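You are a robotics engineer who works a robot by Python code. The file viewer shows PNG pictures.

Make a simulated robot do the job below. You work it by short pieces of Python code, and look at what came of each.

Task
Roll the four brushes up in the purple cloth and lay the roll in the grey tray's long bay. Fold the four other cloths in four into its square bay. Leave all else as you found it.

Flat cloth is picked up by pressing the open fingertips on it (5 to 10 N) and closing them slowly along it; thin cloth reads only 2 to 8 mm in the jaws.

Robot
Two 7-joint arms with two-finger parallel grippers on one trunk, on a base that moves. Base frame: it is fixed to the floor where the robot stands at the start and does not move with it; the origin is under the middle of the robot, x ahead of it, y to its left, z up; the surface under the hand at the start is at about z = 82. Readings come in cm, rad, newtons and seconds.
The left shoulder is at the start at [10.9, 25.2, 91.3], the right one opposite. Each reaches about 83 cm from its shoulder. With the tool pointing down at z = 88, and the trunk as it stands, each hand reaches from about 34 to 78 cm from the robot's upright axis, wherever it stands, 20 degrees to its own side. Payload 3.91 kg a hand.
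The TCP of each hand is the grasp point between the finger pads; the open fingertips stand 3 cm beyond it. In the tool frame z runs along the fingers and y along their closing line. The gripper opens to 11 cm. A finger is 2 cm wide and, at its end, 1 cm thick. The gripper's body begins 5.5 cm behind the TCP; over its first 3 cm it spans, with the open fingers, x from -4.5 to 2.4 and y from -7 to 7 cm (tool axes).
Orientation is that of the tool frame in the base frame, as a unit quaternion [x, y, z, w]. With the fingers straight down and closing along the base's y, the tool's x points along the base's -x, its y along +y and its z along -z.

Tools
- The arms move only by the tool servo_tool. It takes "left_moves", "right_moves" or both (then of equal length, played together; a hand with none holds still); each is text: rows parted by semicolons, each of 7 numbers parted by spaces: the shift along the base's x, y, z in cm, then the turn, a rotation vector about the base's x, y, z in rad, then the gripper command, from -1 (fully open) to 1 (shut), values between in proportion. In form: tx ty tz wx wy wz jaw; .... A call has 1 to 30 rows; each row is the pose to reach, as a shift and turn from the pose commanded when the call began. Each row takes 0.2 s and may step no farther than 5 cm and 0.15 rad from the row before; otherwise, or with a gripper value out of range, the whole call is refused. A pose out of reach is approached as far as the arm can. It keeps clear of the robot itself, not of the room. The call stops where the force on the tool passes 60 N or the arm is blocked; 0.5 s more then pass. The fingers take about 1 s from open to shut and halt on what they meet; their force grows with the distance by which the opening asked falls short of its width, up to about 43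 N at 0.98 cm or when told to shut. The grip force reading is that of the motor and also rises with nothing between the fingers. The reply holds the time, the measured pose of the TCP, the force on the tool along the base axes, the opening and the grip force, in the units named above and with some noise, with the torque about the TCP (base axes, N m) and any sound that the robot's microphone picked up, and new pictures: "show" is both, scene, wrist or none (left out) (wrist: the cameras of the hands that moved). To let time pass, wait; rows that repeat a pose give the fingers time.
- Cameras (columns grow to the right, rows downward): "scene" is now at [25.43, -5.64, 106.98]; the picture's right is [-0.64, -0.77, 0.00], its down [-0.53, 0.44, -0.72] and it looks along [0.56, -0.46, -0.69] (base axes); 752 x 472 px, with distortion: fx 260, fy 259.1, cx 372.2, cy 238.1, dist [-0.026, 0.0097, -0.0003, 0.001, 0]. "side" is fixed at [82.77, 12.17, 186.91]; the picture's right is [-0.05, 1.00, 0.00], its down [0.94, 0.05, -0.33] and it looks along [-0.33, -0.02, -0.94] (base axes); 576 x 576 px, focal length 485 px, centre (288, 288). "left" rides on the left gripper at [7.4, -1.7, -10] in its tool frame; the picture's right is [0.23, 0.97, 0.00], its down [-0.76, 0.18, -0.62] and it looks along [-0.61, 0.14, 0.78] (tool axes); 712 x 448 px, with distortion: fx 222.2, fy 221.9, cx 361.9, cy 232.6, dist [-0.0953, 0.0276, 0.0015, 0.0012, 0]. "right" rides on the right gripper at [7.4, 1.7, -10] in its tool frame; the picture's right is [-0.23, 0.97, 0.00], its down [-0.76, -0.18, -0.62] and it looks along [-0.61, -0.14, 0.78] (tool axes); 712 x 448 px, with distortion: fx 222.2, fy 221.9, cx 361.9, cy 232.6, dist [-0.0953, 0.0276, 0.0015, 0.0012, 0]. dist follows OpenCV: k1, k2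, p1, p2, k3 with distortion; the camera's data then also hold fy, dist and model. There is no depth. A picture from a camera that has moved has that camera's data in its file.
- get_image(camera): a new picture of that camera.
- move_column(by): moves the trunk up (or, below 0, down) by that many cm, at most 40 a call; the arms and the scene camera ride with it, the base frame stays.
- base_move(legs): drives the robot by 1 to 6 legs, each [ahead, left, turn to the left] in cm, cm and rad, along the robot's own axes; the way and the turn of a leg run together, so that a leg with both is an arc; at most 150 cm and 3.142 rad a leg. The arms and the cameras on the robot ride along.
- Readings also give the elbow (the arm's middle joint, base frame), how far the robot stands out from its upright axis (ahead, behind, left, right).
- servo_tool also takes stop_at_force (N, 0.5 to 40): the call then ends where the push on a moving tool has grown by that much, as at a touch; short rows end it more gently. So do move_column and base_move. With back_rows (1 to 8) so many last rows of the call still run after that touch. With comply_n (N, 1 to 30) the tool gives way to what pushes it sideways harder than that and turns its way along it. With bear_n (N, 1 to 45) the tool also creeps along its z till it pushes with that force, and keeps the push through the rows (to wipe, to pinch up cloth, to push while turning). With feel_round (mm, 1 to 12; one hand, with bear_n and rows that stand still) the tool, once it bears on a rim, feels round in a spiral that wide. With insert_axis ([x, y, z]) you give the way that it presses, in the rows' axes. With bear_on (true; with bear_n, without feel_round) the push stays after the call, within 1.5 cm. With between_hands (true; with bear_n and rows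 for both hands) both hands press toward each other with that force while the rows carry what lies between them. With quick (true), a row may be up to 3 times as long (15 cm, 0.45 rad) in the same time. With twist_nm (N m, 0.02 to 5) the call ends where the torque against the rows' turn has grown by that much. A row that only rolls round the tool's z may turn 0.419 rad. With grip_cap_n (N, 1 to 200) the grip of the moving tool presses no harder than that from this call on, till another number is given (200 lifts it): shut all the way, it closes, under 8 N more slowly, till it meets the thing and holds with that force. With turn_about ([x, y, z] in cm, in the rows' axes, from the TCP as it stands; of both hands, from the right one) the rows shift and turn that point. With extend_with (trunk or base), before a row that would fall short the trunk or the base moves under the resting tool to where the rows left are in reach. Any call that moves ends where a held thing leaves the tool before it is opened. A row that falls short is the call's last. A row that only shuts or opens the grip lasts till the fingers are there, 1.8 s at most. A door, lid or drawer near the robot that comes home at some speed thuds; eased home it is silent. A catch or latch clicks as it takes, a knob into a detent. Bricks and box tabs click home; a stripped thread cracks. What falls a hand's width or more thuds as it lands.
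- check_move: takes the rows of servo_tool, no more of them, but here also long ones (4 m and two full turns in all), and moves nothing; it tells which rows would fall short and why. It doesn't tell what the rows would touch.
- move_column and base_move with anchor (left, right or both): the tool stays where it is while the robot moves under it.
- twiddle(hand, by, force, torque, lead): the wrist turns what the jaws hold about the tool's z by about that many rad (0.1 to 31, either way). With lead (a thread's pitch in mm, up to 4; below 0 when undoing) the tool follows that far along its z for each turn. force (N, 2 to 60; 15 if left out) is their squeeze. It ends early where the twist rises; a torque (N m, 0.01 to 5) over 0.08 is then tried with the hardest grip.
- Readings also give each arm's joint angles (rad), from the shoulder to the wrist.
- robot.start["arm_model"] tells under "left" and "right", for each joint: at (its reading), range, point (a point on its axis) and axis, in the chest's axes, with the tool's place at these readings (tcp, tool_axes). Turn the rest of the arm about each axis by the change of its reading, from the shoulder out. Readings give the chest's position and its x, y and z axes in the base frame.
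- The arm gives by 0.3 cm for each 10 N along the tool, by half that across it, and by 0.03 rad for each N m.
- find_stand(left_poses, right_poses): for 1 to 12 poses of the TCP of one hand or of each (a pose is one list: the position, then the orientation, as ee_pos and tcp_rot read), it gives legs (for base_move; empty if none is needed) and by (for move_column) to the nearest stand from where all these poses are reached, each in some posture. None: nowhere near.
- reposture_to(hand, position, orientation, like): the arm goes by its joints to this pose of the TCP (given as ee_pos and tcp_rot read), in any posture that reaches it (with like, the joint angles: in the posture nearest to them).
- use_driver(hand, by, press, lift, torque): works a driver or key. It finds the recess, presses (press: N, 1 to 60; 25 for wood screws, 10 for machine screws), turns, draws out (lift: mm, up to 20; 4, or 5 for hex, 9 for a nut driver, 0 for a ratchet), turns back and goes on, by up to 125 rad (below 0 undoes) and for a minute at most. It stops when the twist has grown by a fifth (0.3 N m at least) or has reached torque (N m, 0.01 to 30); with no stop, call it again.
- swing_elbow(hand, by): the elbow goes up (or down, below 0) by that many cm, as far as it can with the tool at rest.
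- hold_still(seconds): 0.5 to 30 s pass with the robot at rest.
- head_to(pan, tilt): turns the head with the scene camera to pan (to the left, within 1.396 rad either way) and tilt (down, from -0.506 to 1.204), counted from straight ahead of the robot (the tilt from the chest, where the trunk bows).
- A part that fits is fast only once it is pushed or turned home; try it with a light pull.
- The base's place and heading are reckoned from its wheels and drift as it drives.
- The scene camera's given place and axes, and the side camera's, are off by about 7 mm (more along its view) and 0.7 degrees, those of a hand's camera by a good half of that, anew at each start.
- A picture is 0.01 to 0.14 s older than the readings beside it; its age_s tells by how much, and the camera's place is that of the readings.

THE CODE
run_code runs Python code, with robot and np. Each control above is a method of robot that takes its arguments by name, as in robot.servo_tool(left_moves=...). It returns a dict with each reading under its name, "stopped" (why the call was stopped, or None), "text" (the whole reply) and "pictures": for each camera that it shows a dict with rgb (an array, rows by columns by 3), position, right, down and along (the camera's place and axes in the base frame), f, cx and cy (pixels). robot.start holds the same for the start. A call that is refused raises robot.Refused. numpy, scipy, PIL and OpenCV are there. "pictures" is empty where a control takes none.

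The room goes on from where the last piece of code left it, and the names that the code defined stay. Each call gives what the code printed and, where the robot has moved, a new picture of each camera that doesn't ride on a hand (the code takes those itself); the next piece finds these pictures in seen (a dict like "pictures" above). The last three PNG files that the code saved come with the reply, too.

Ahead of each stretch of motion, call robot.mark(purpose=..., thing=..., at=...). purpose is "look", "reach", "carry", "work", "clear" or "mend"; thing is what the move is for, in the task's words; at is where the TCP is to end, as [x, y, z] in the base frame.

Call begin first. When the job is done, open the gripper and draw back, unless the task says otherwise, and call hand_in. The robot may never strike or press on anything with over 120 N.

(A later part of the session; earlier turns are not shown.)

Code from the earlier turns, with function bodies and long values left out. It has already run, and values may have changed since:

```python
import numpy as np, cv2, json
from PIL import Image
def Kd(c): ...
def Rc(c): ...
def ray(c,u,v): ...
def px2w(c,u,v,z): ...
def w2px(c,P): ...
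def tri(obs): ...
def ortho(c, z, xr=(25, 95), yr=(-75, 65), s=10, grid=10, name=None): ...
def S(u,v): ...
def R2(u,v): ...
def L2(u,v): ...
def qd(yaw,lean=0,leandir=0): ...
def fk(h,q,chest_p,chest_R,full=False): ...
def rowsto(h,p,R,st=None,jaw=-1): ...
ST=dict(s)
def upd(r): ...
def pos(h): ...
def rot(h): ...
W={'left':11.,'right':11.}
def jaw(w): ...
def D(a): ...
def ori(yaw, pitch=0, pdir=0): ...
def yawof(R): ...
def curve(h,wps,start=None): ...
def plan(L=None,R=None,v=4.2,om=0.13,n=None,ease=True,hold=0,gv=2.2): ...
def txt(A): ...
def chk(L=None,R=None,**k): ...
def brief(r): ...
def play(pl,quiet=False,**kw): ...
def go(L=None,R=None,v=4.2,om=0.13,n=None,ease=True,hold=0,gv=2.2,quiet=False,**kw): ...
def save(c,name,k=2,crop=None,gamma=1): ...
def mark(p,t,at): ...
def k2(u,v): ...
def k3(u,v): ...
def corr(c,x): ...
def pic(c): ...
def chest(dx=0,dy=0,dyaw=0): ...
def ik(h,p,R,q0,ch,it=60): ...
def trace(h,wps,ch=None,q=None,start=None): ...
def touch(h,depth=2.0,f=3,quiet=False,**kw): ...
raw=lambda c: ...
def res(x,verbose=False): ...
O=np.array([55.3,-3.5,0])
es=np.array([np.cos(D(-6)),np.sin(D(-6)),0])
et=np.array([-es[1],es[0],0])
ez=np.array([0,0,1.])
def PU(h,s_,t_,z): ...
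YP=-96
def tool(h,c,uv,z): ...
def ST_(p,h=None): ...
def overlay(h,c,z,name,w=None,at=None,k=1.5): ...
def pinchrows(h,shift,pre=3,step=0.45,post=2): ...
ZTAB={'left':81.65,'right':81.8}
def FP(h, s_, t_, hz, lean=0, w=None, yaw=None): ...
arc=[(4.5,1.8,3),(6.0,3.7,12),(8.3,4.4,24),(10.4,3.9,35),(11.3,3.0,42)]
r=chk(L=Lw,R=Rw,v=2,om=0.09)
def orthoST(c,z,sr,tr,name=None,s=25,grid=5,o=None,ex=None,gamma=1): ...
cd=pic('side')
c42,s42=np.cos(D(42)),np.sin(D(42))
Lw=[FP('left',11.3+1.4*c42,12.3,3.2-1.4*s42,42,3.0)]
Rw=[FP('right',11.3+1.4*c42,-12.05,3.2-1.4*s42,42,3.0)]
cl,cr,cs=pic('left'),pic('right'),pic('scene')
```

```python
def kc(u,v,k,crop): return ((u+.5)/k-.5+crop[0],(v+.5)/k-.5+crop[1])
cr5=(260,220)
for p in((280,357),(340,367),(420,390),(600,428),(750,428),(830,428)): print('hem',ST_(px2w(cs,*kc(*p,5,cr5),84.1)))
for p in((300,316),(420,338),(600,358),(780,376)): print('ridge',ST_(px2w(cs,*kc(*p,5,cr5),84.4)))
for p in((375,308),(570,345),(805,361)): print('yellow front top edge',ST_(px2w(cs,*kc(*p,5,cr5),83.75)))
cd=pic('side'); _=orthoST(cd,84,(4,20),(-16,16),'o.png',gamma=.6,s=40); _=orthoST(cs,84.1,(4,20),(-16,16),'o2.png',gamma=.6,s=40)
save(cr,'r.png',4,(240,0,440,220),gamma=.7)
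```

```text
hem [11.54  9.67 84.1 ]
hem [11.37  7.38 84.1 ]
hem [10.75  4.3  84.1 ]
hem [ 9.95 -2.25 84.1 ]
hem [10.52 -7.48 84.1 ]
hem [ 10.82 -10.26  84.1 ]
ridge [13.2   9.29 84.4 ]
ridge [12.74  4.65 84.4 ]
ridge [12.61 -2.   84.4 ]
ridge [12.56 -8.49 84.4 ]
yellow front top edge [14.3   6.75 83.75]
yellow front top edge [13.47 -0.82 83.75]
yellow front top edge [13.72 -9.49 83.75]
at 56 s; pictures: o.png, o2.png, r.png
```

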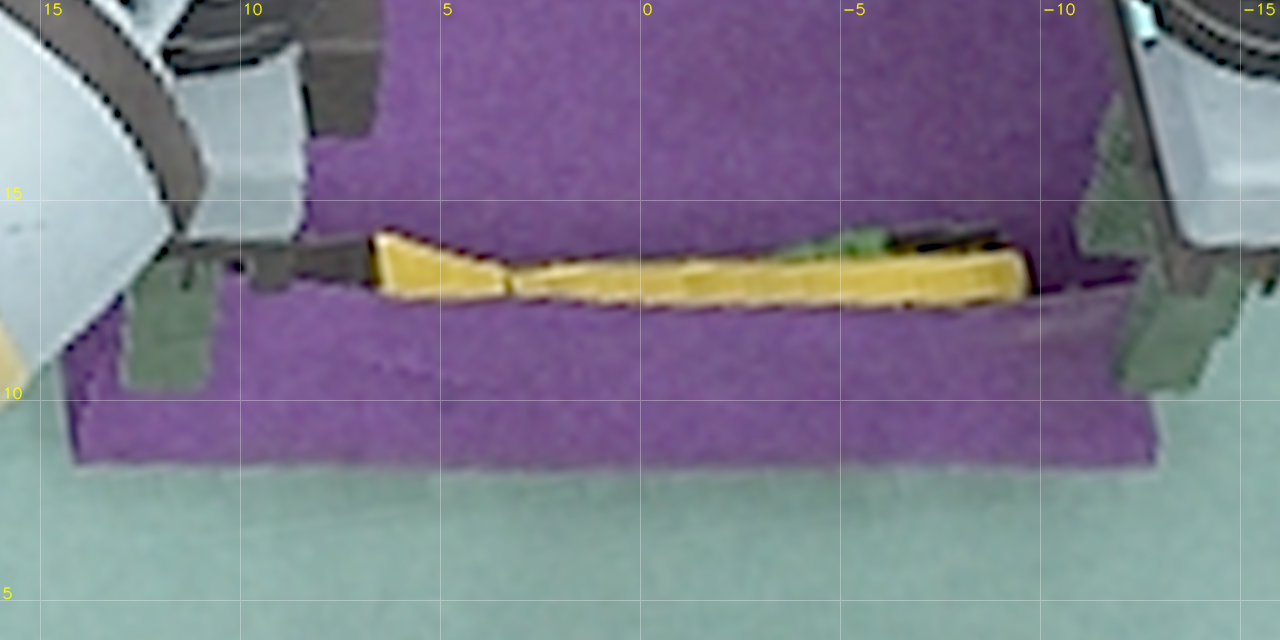

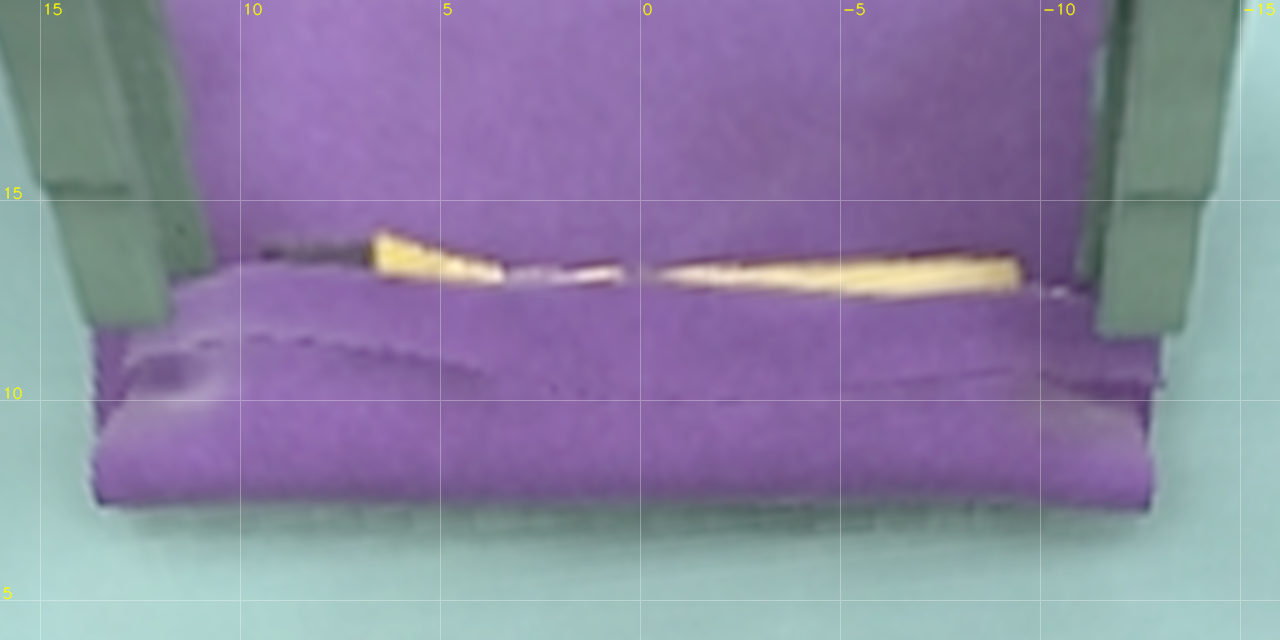

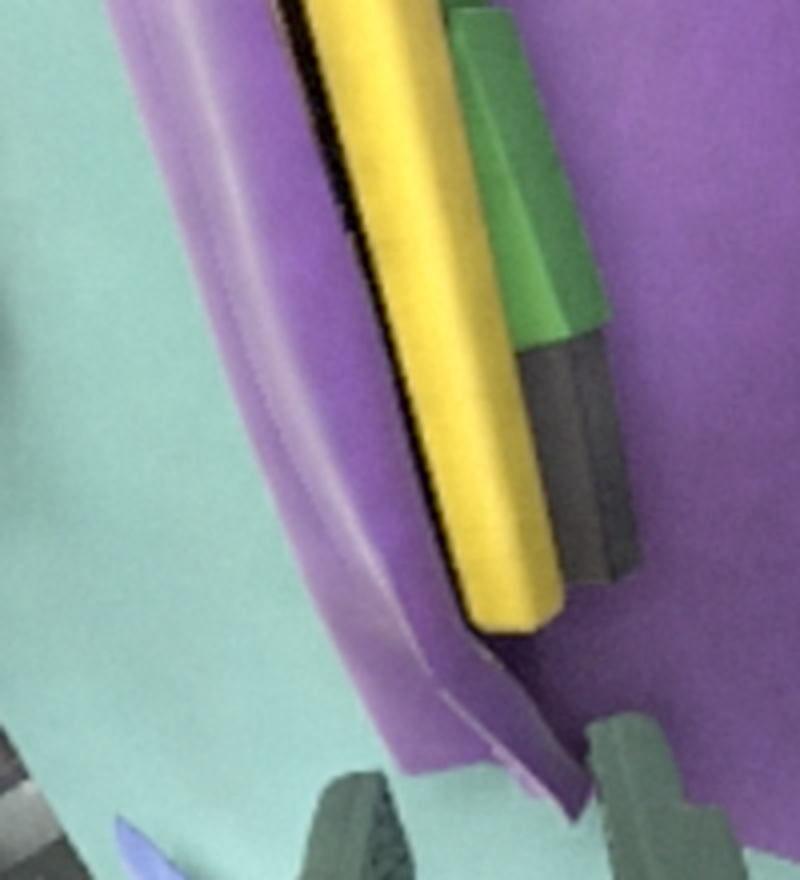

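```python
Lw=[FP('left',12,11.8,5,28,2),FP('left',10.4,8.2,4.6,6,0.3),FP('left',10.3,7,3.2,0,0.3)]
Rw=[FP('right',12,-11.8,5,28,2),FP('right',10.1,-8.6,4.6,6,0.3),FP('right',10,-7.6,3.2,0,0.3)]
r=chk(L=Lw,R=Rw,v=3,om=.11)
if 'every row' in r['text']:
    mark('mend','purple cloth',FP('right',16,-7.6,2.45)[0]); go(L=Lw,R=Rw,v=3,om=.11)
    Lw=[FP('left',10.5,7,2.48),FP('left',12,7,2.45),FP('left',14.5,7,2.45),FP('left',17,7,2.4)]
    Rw=[FP('right',10.2,-7.6,2.48),FP('right',12,-7.6,2.45),FP('right',14.5,-7.6,2.45),FP('right',17,-7.6,2.4)]
    go(L=Lw,R=Rw,v=.9)
    cl,cr,cs=pic('left'),pic('right'),pic('scene'); save(cl,'l.png',1.5,gamma=.7);save(cr,'r.png',1.5);save(cs,'s.png',5,(260,220,500,380))
```

```text
9 rows: every row is in reach
t=58.4 stopped=None
  L p=[66.44  2.64 87.8 ] yaw=-96.2 F=[ 0.   0.3 -0.1] w=0.46 g=0.1 q=[ 2.26  0.44 -1.81  1.86  1.66 -1.36 -0.29] el=[ 58.  32. 113.]
  R p=[ 64.08 -12.61  87.95] yaw=-95.9 F=[-0.1  0.1  0.1] w=0.27 g=0.0 q=[ 2.3   0.45 -1.85  1.95 -1.48  1.32  0.  ] el=[ 58. -42. 114.]
  left joints allow a turn about the tool's z of: [2.618, -3.316]
  right joints allow a turn about the tool's z of: [2.967, -2.967]
t=60.7 stopped=None
  L p=[73.02  1.83 87.06] yaw=-95.7 F=[ 0.2  0.2 -0.1] w=0.19 g=0.0 q=[ 2.22  0.35 -1.81  1.58  1.68 -1.37 -0.47] el=[ 59.  29. 112.]
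  R p=[ 71.05 -13.42  87.27] yaw=-95.9 F=[0.  0.1 0. ] w=0.27 g=0.1 q=[ 2.26  0.41 -1.85  1.69 -1.45  1.34 -0.22] el=[ 59. -41. 113.]
  left joints allow a turn about the tool's z of: [2.443, -3.491]
  right joints allow a turn about the tool's z of: [3.491, -2.793]
at 61 s; pictures: scene, side, l.png, r.png, s.png
```

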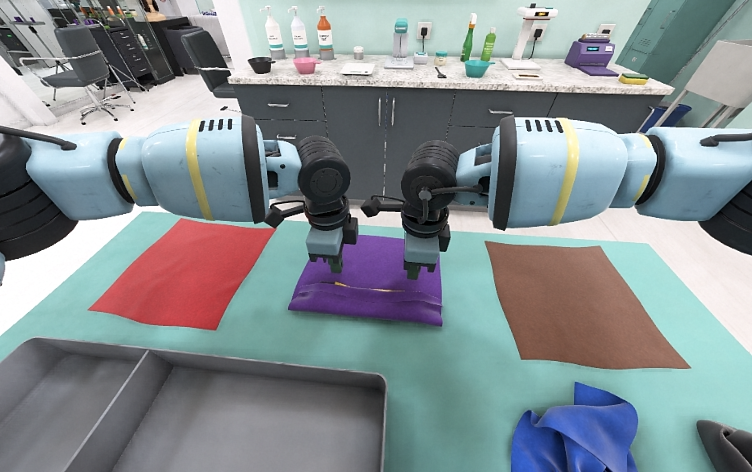

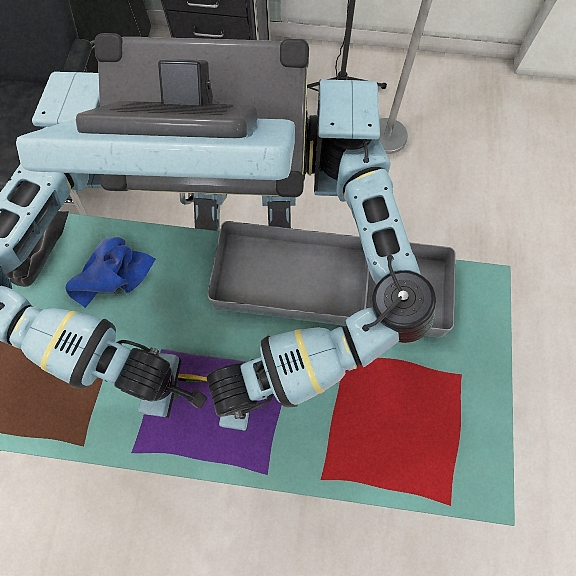

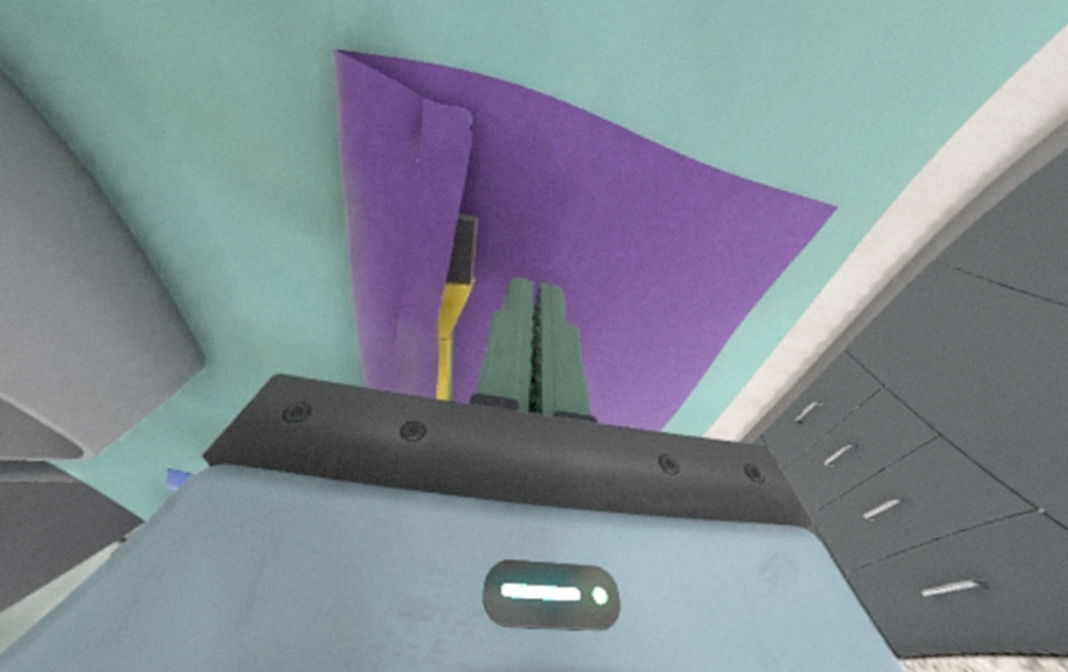

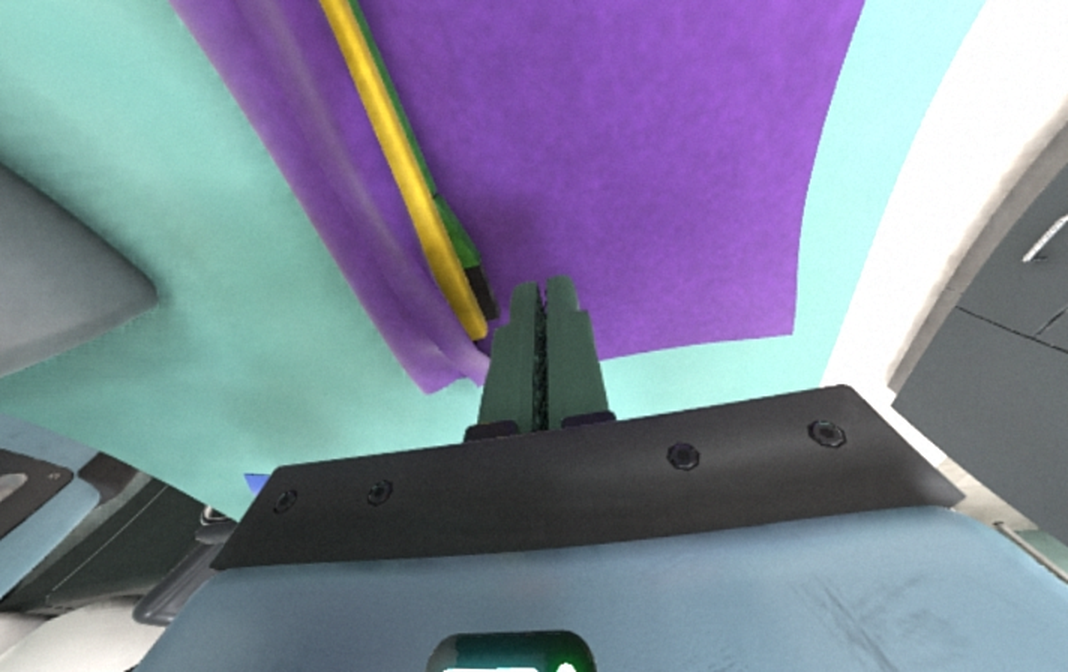

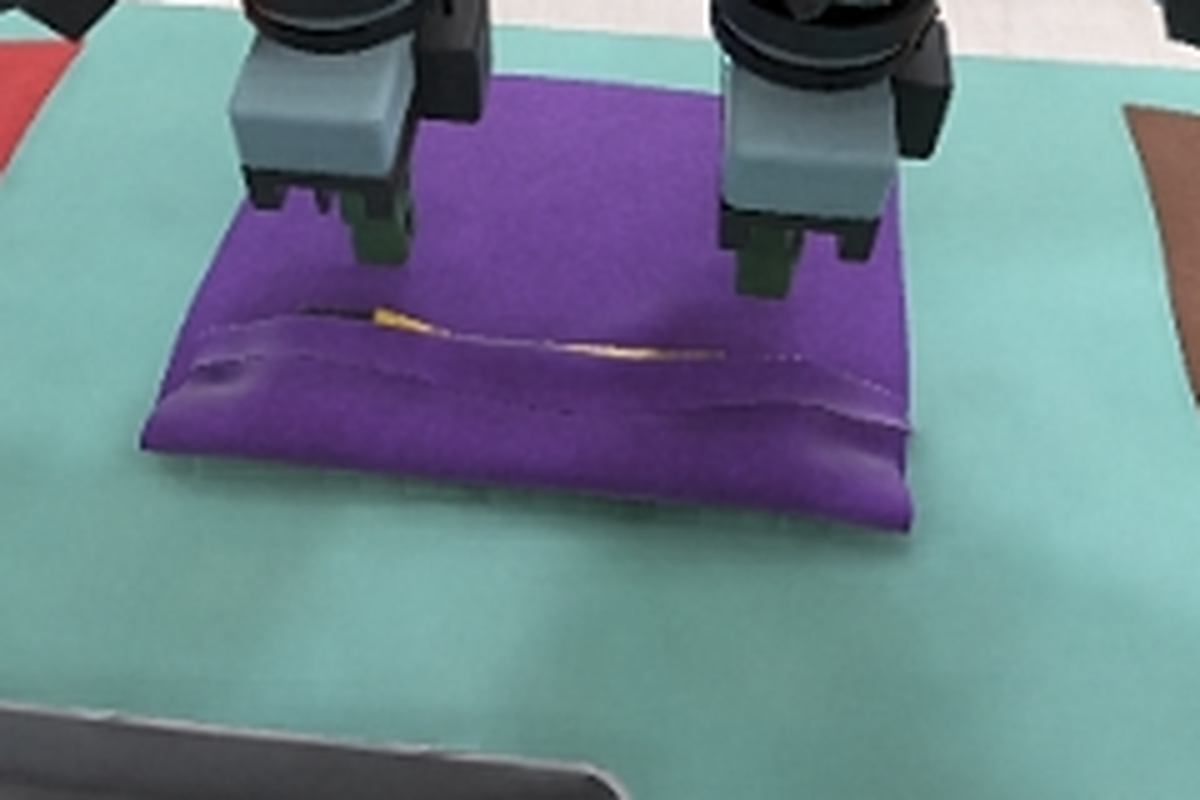

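```python
Lw=[FP('left',16,7,3.5),FP('left',11.6,6.6,3.7),FP('left',11.1,6.6,2.75)]
Rw=[FP('right',16,-7.6,3.5),FP('right',11.4,-7.6,3.7),FP('right',10.9,-7.6,2.75)]
mark('mend','purple cloth',FP('right',15.5,-8,2.2)[0]); go(L=Lw,R=Rw,v=3,quiet=True)
def touch2(h,depth,f,step=0.12):
    n=int(np.ceil(depth/step)); A=np.zeros((n,7));A[:,2]=-np.linspace(depth/n,depth,n);A[:,6]=W[h]
    r=play({h:A},stop_at_force=f,quiet=True); print(h,'z',pos(h)[2],'tip h',pos(h)[2]-3-ZTAB[h],ST[h+'_wrist_force'],str(r['stopped'])[:30]); return r
touch2('left',1.0,1.2);touch2('right',1.0,1.2)
cl,cr,cs=pic('left'),pic('right'),pic('scene'); save(cl,'l.png',3,(200,60,520,300),gamma=.7);save(cr,'r.png',3,(200,60,520,300))
```

```text
left z 86.93 tip h 2.280000000000001 [0.3, 0.0, 0.9] stopped in row 7 (left hand): 
right z 86.91 tip h 2.1099999999999994 [-0.1, 0.0, 0.7] stopped in row 8 (right hand):
at 66 s; pictures: scene, side, l.png, r.png
```

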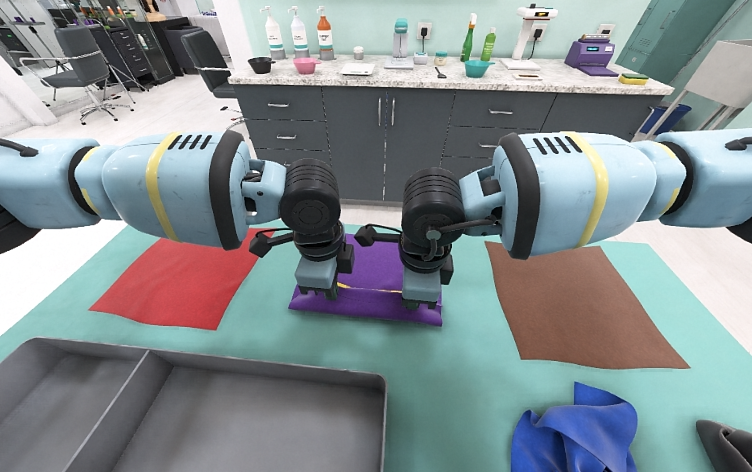

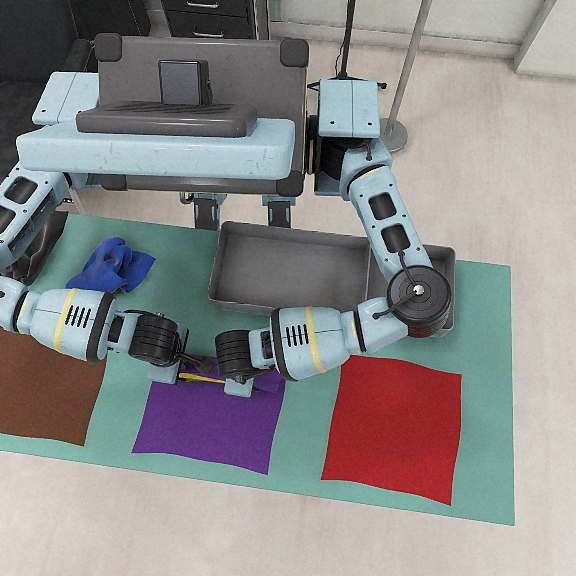

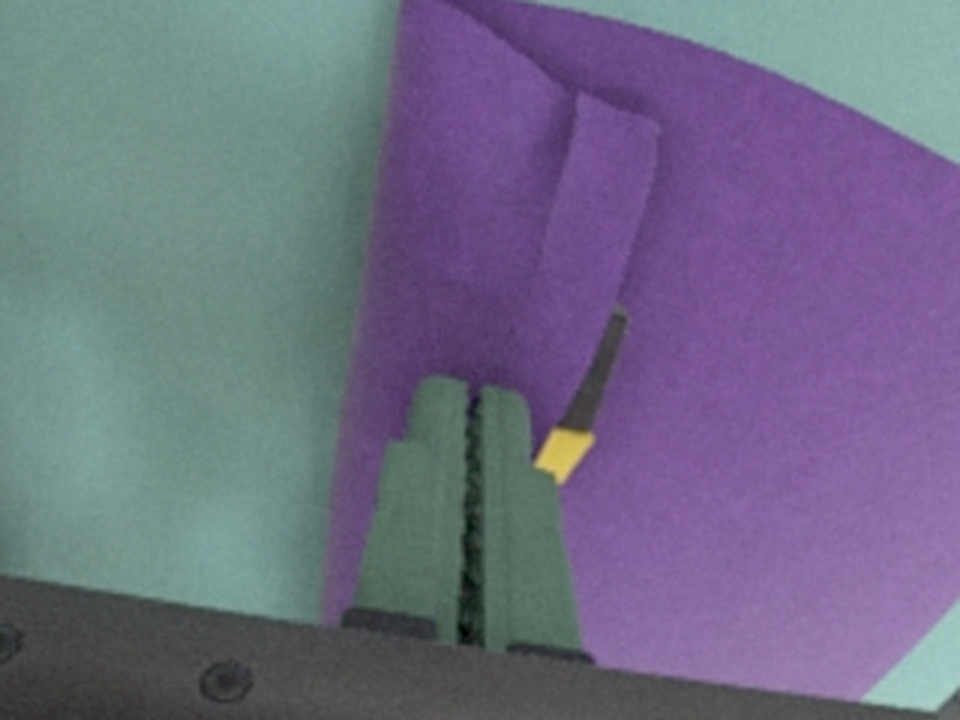

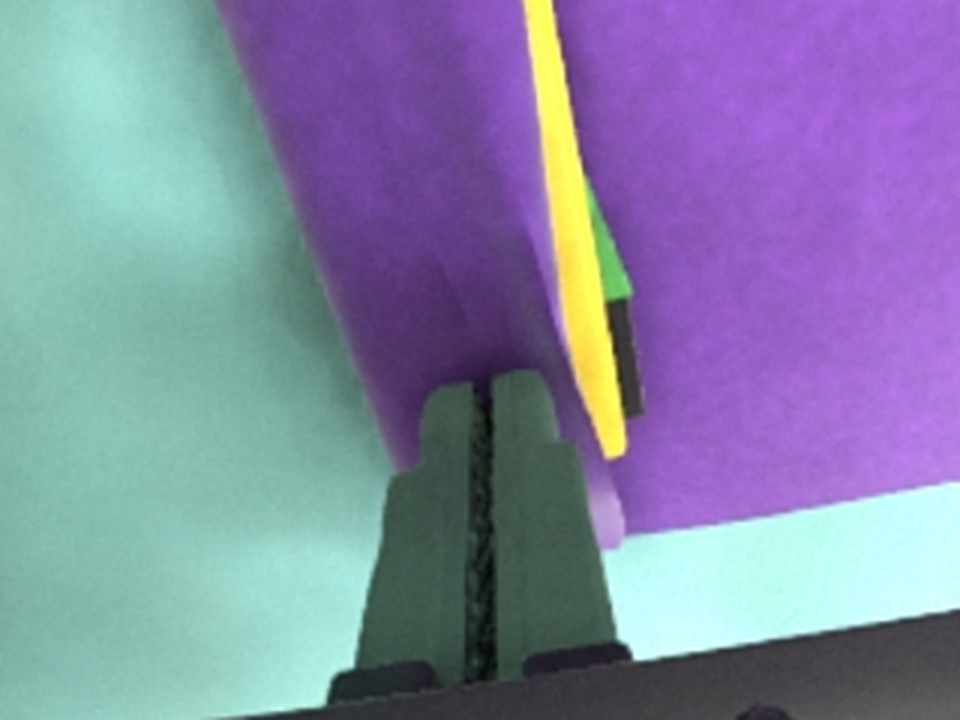

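```python
def rel(h,ds=0,dt=0,dz=0,w=None):
    return np.r_[ds*es+dt*et+dz*ez,0,0,0,W[h] if w is None else w]
pl={'left':np.array([rel('left',2.4*u,.15*u,0) for u in(.2,.45,.75,1)]),'right':np.array([rel('right',2.4*u,-.15*u,.06*u) for u in(.2,.45,.75,1)])}
play(pl)
cl,cr,cs=pic('left'),pic('right'),pic('scene'); save(cl,'l.png',3,(200,60,520,300),gamma=.7);save(cr,'r.png',3,(200,60,520,300));save(cs,'s.png',5,(260,220,500,380))
```

```text
t=67.0 stopped=None
  L p=[69.57  2.04 86.92] yaw=-96.2 F=[ 0.1 -0.1 -0.1] w=0.19 g=0.0 q=[ 2.22  0.4  -1.81  1.73  1.65 -1.36 -0.37] el=[ 59.  30. 112.]
  R p=[ 67.41 -13.14  86.96] yaw=-96.3 F=[-0.3  0.2  0. ] w=0.27 g=0.0 q=[ 2.27  0.43 -1.87  1.83 -1.48  1.32 -0.09] el=[ 58. -42. 113.]
  left joints allow a turn about the tool's z of: [2.618, -3.316]
  right joints allow a turn about the tool's z of: [3.142, -2.793]
at 67 s; pictures: scene, side, l.png, r.png, s.png
```

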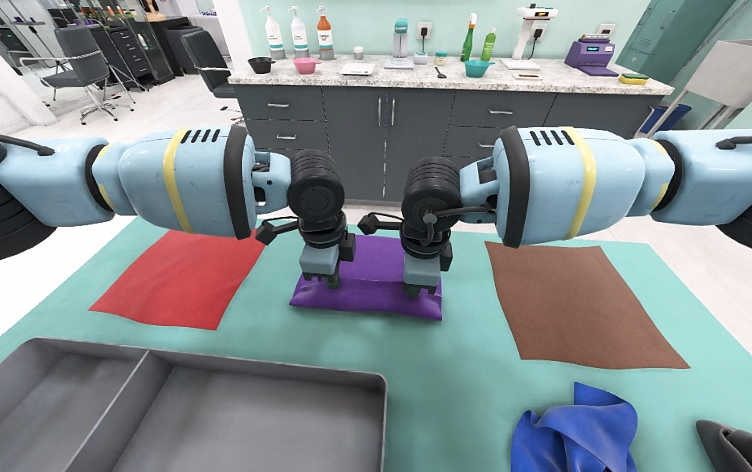

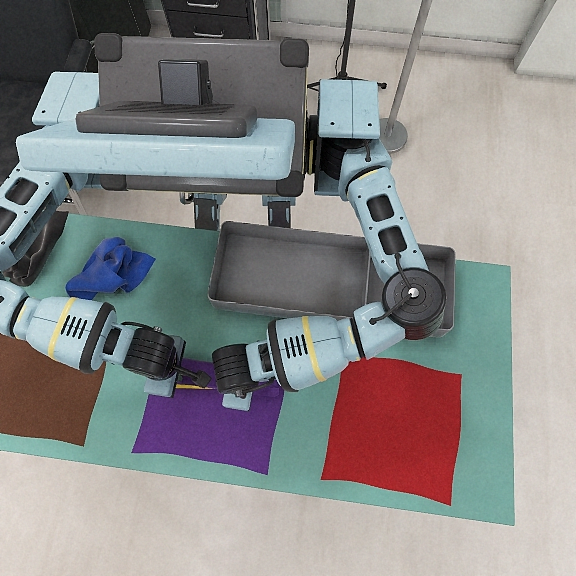

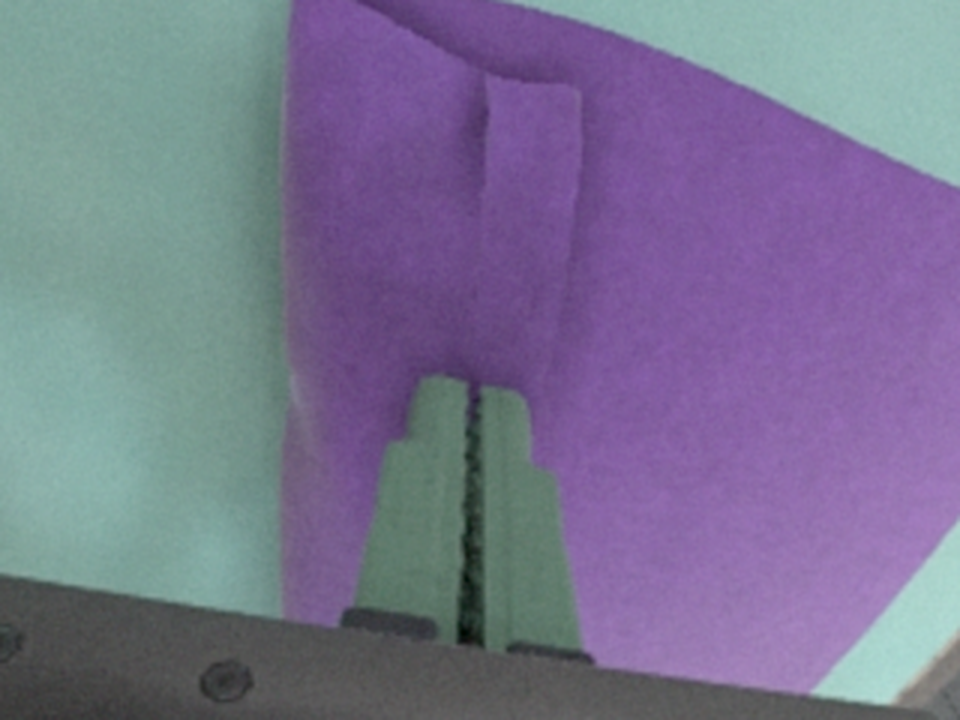

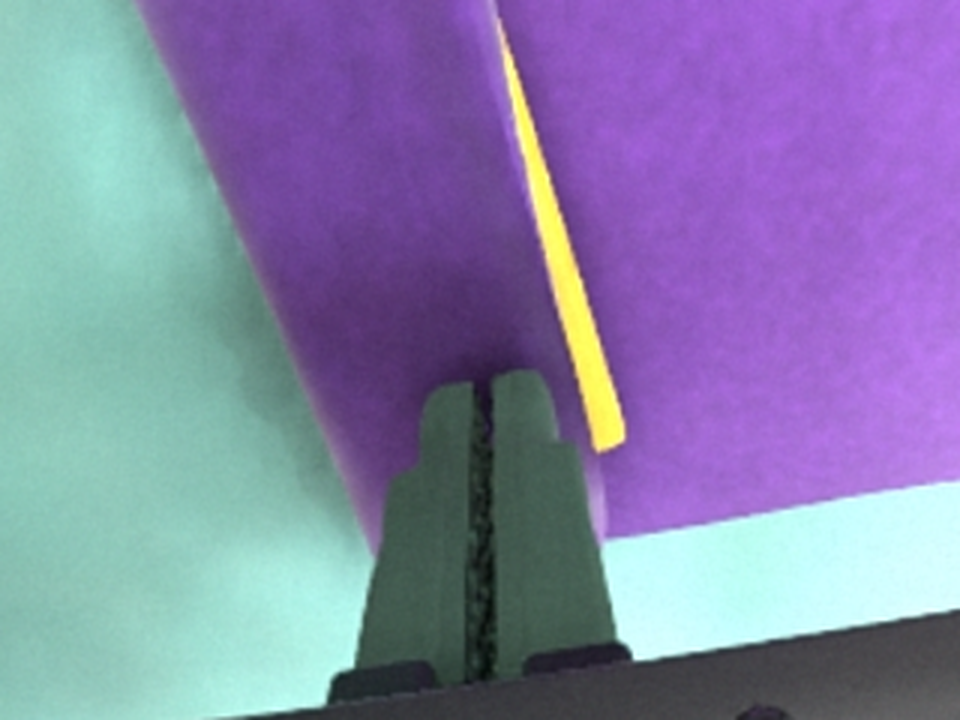

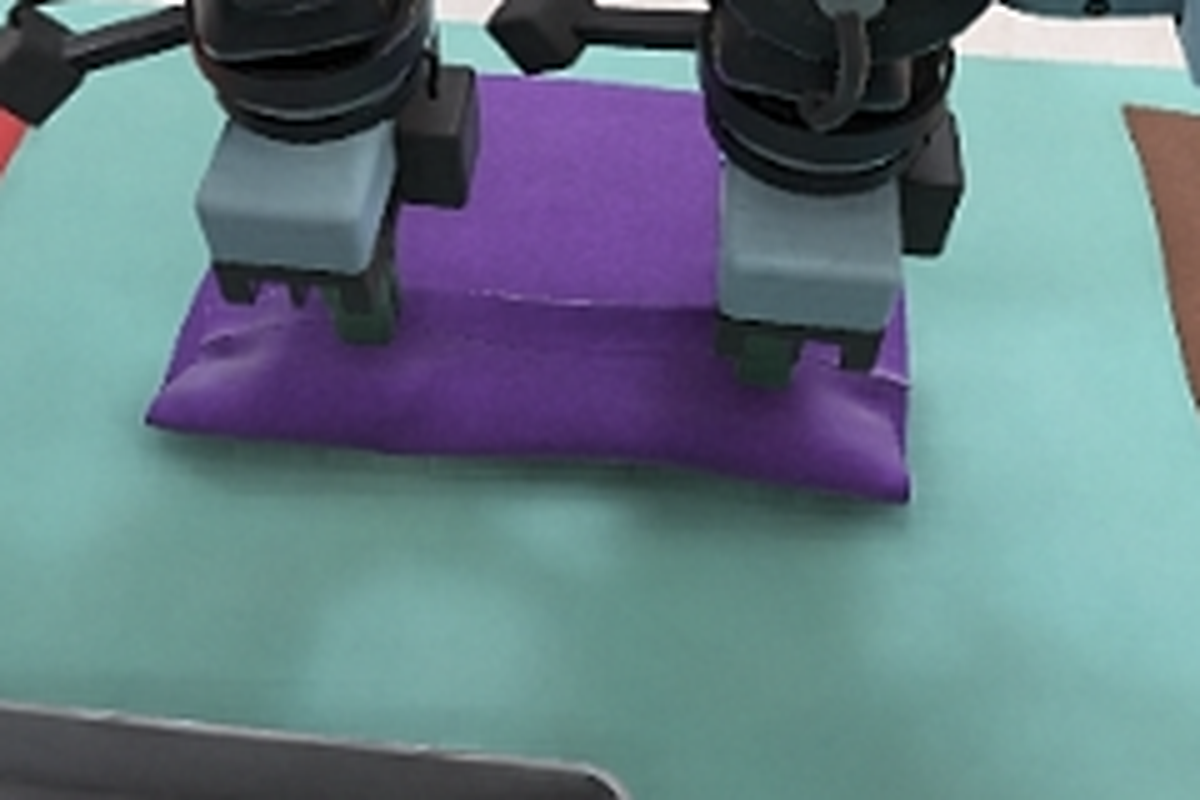

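```python
cd=pic('side'); _=orthoST(cd,83.7,(4,22),(-16,16),'o.png',gamma=.6,s=40)
save(cr,'r.png',4,(280,0,480,260));save(cl,'l.png',4,(260,0,460,260),gamma=.6)
for z in(83.85,83.3,82.8): print(z,[ST_(px2w(cr,*kc(*p,3,(200,60)),z),'right') for p in((624,440),(597,450),(500,20))])
```

```text
83.85 [array([15.91, -9.19, 83.85]), array([15.31, -9.31, 83.85]), array([14.98, -1.2 , 83.85])]
83.3 [array([15.96, -9.56, 83.3 ]), array([15.33, -9.68, 83.3 ]), array([14.99, -1.21, 83.3 ])]
82.8 [array([16.01, -9.89, 82.8 ]), array([ 15.35, -10.02,  82.8 ]), array([15.  , -1.22, 82.8 ])]
at 67 s; pictures: o.png, r.png, l.png
```

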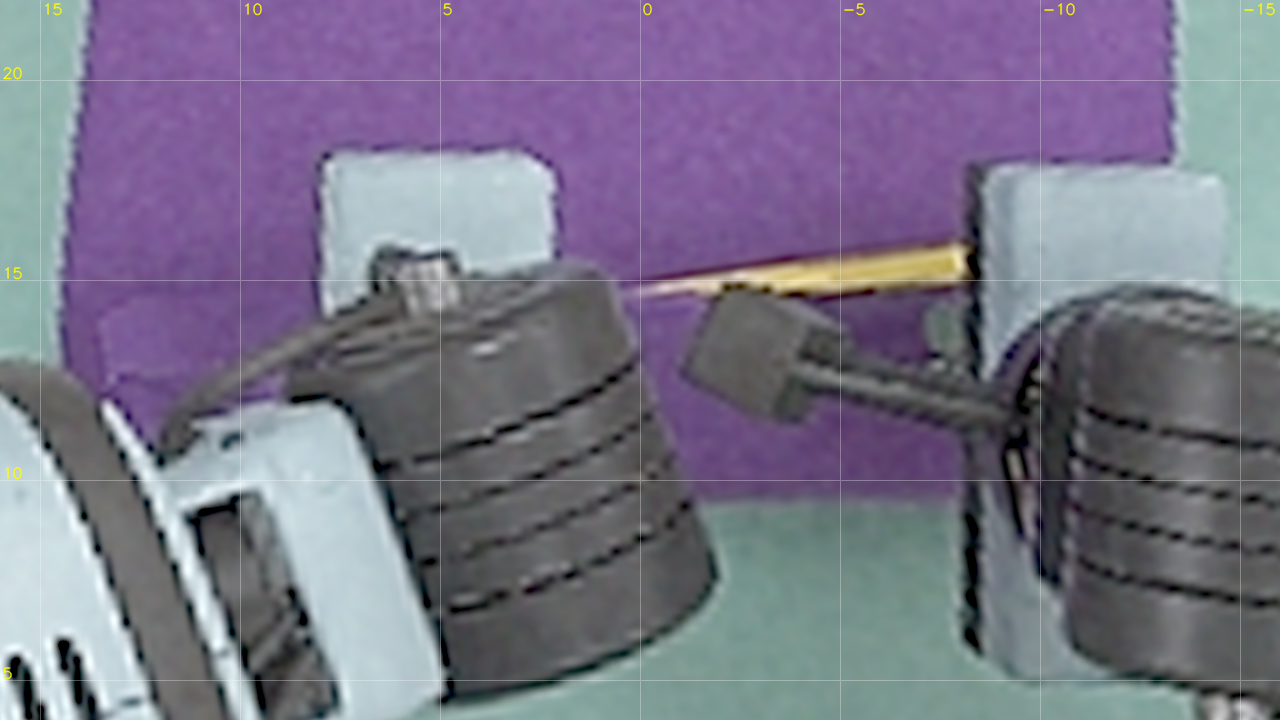

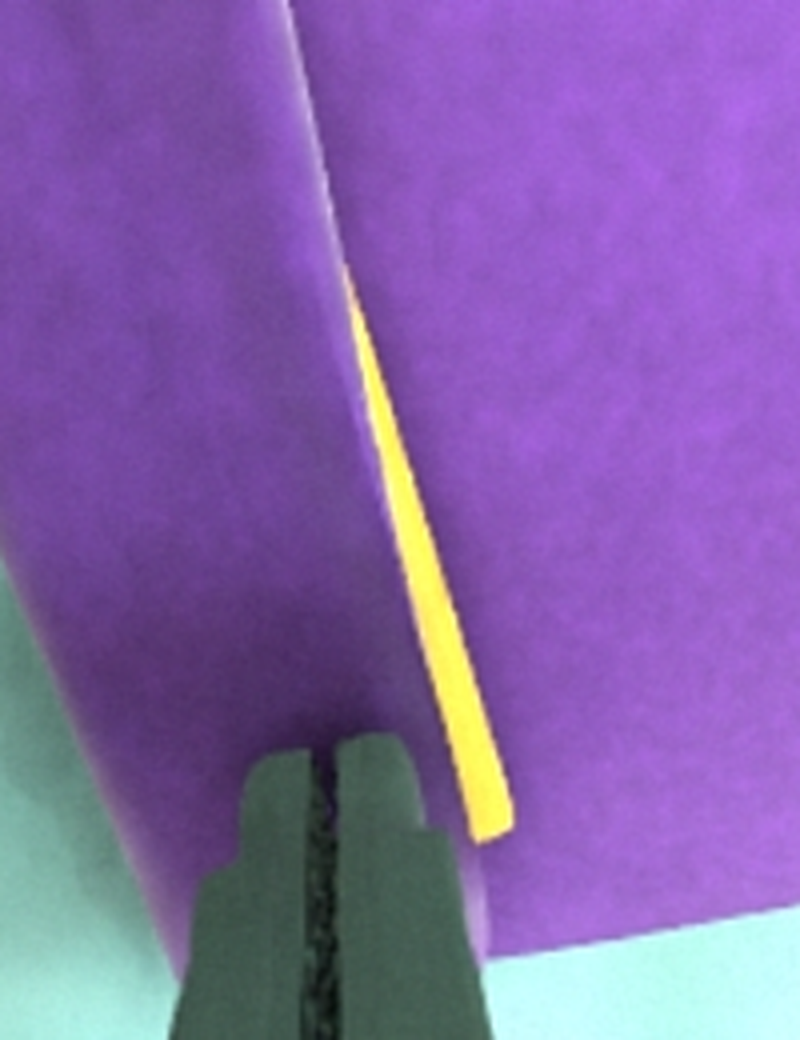

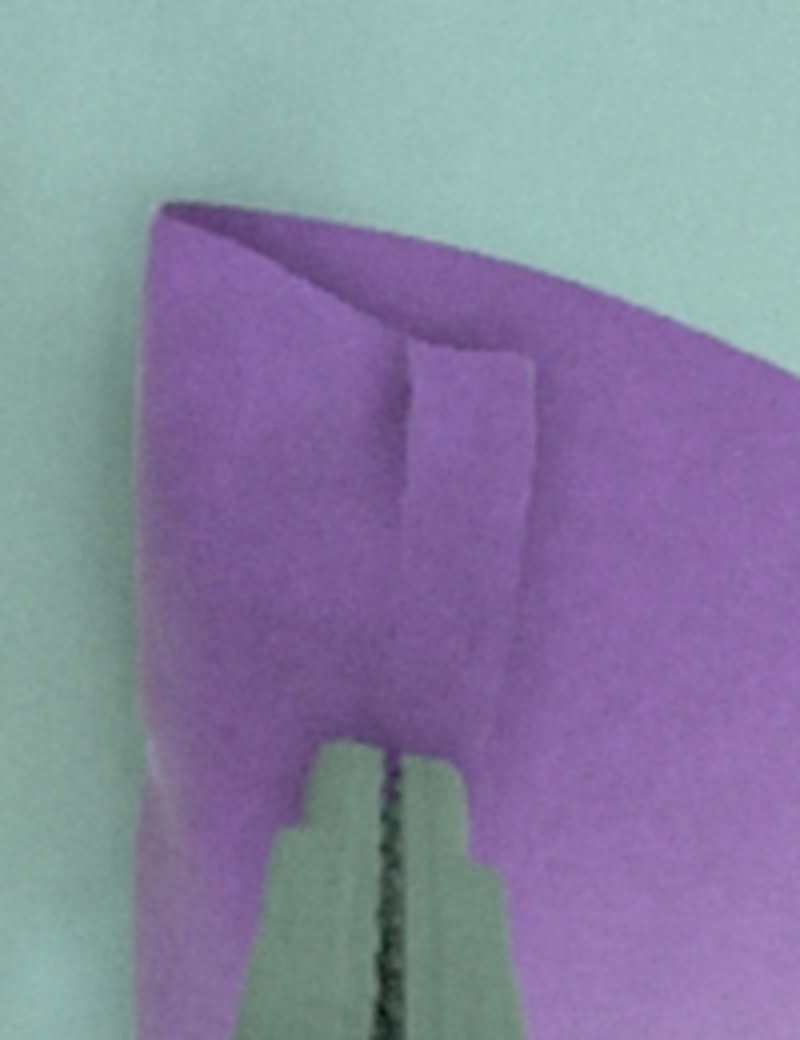

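```python
_=orthoST(cd,81.8,(20,36),(-18,18),'o0.png',s=35)
def FQ(h,s_,t_,hz,lean=0,w=None,yaw=-6):
    # lean>0: fingers point forward (+s)
    R=ori(yaw,lean,-6); return (PU(h,s_,t_,ZTAB[h]+hz)-R.apply([0,0,3]),R,w)
Lw=[FP('left',13.6,6.8,4.2),FQ('left',22,10.5,6,3,2.6,-45),FQ('left',29.2,12.1,3.5,8,2.6)]
Rw=[FP('right',13.4,-7.8,4.2),FQ('right',22,-11,6,3,2.6,-45),FQ('right',29.4,-12.2,3.5,8,2.6)]
r=chk(L=Lw+[FQ('left',29.2,10.5,0,8,2.6)],R=Rw+[FQ('right',29.4,-11,0,8,2.6)])
if 'every row' in r['text']:
    mark('reach','purple cloth',Rw[-1][0]); go(L=Lw,R=Rw)
    cl,cr,cs=pic('left'),pic('right'),pic('scene'); overlay('left',cl,81.7,'l.png',at=pos('left')+rot('left').apply([0,0,3]));overlay('right',cr,81.85,'r.png',at=pos('right')+rot('right').apply([0,0,3]));save(cs,'s.png',5,(260,190,500,350))
```

```text
16 rows: every row is in reach
t=70.8 stopped=None
  L p=[85.27  5.67 88.15] yaw=-6.1 F=[ 0.2  0.1 -0.4] w=2.43 g=0.2 q=[ 2.21  0.27 -1.84  1.13  1.68 -1.29  0.74] el=[ 60.  26. 112.]
  R p=[ 82.47 -19.26  88.23] yaw=-6.0 F=[-0.2  0.   0. ] w=2.43 g=0.1 q=[ 2.2   0.41 -1.8   1.34 -1.56  1.34 -2.11] el=[ 59. -41. 112.]
  left joints allow a turn about the tool's z of: [3.665, -2.269]
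  right joints allow a turn about the tool's z of: [5.061, -0.873]
at 71 s; pictures: scene, side, l.png, r.png, s.png
```

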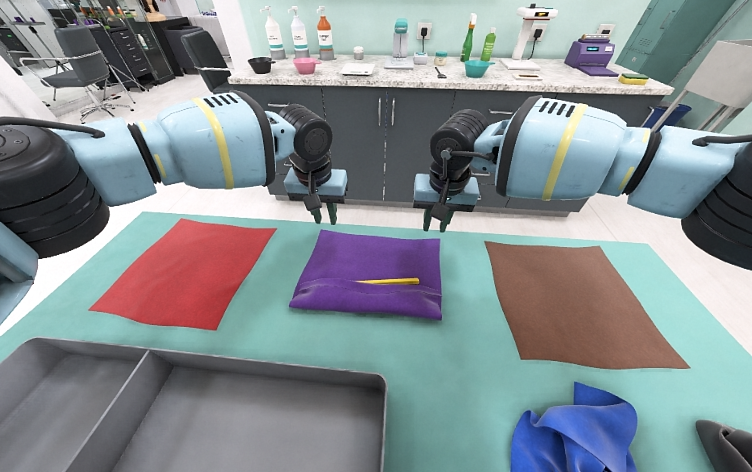

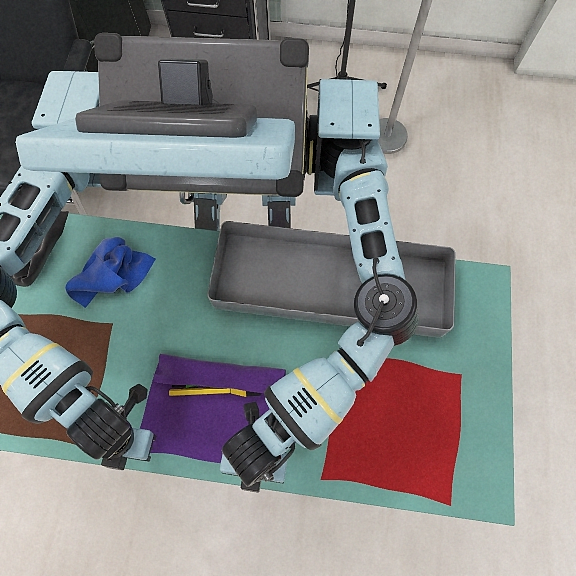

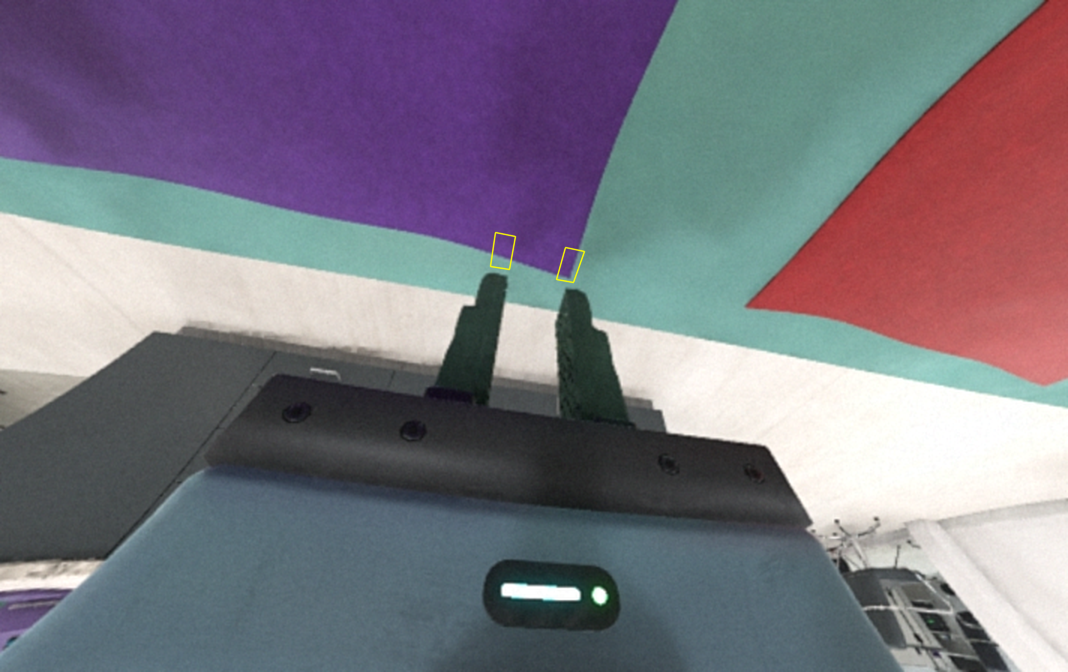

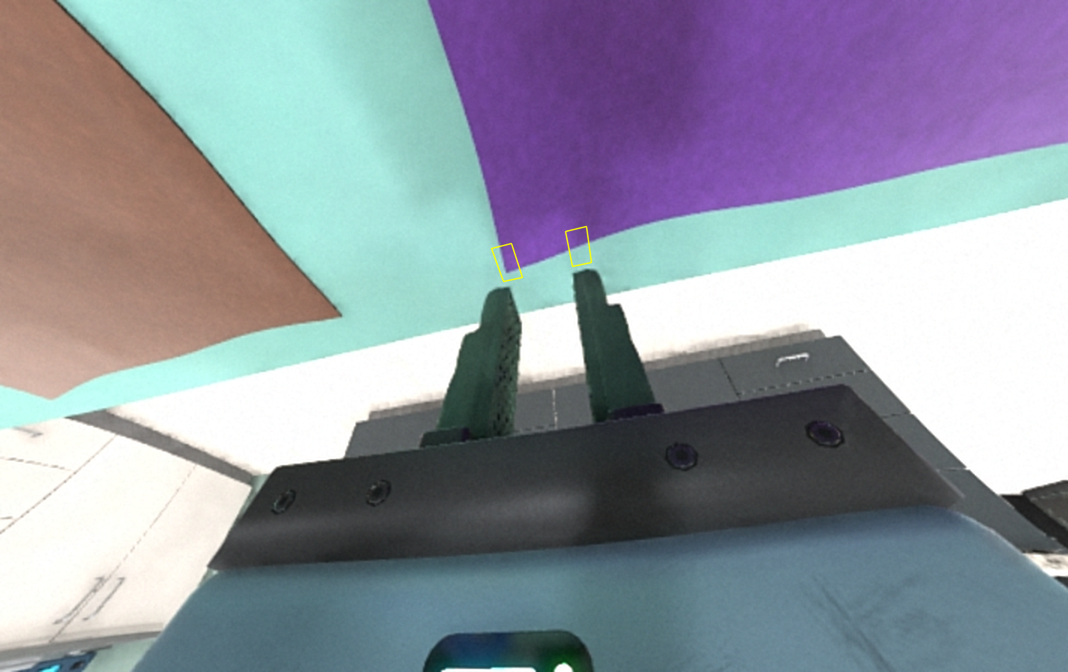

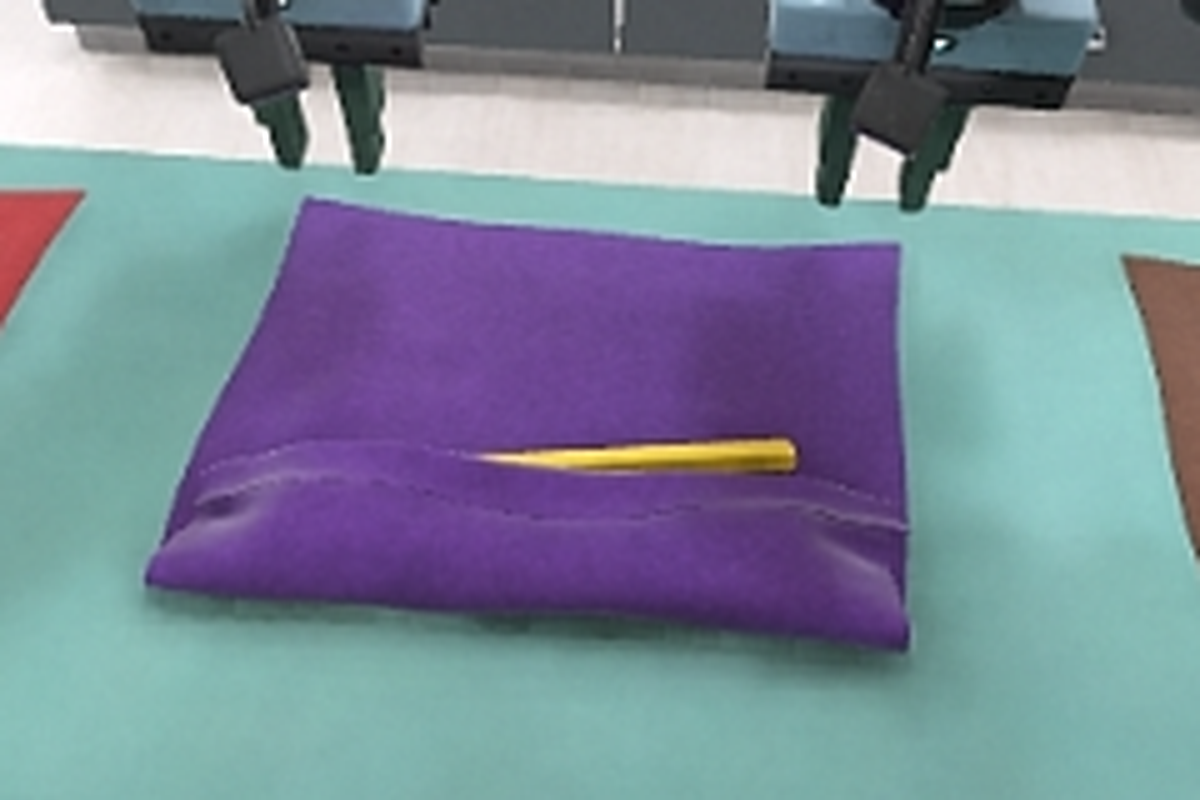

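```python
cd=pic('side'); _=orthoST(cd,82.8,(4,22),(-16,16),'o.png',gamma=.6,s=40);_=orthoST(cs,82.8,(4,22),(-16,16),'o2.png',gamma=.6,s=40)
print(tri([(cs,*kc(793,450,5,(260,190))),(cd,169.5,392)]))
save(cd,'a.png',8,(140,345,300,425),gamma=.6)
```

```text
(array([ 71.13, -14.4 ,  83.14]), [0.0, 0.0])
at 71 s; pictures: o.png, o2.png, a.png
```

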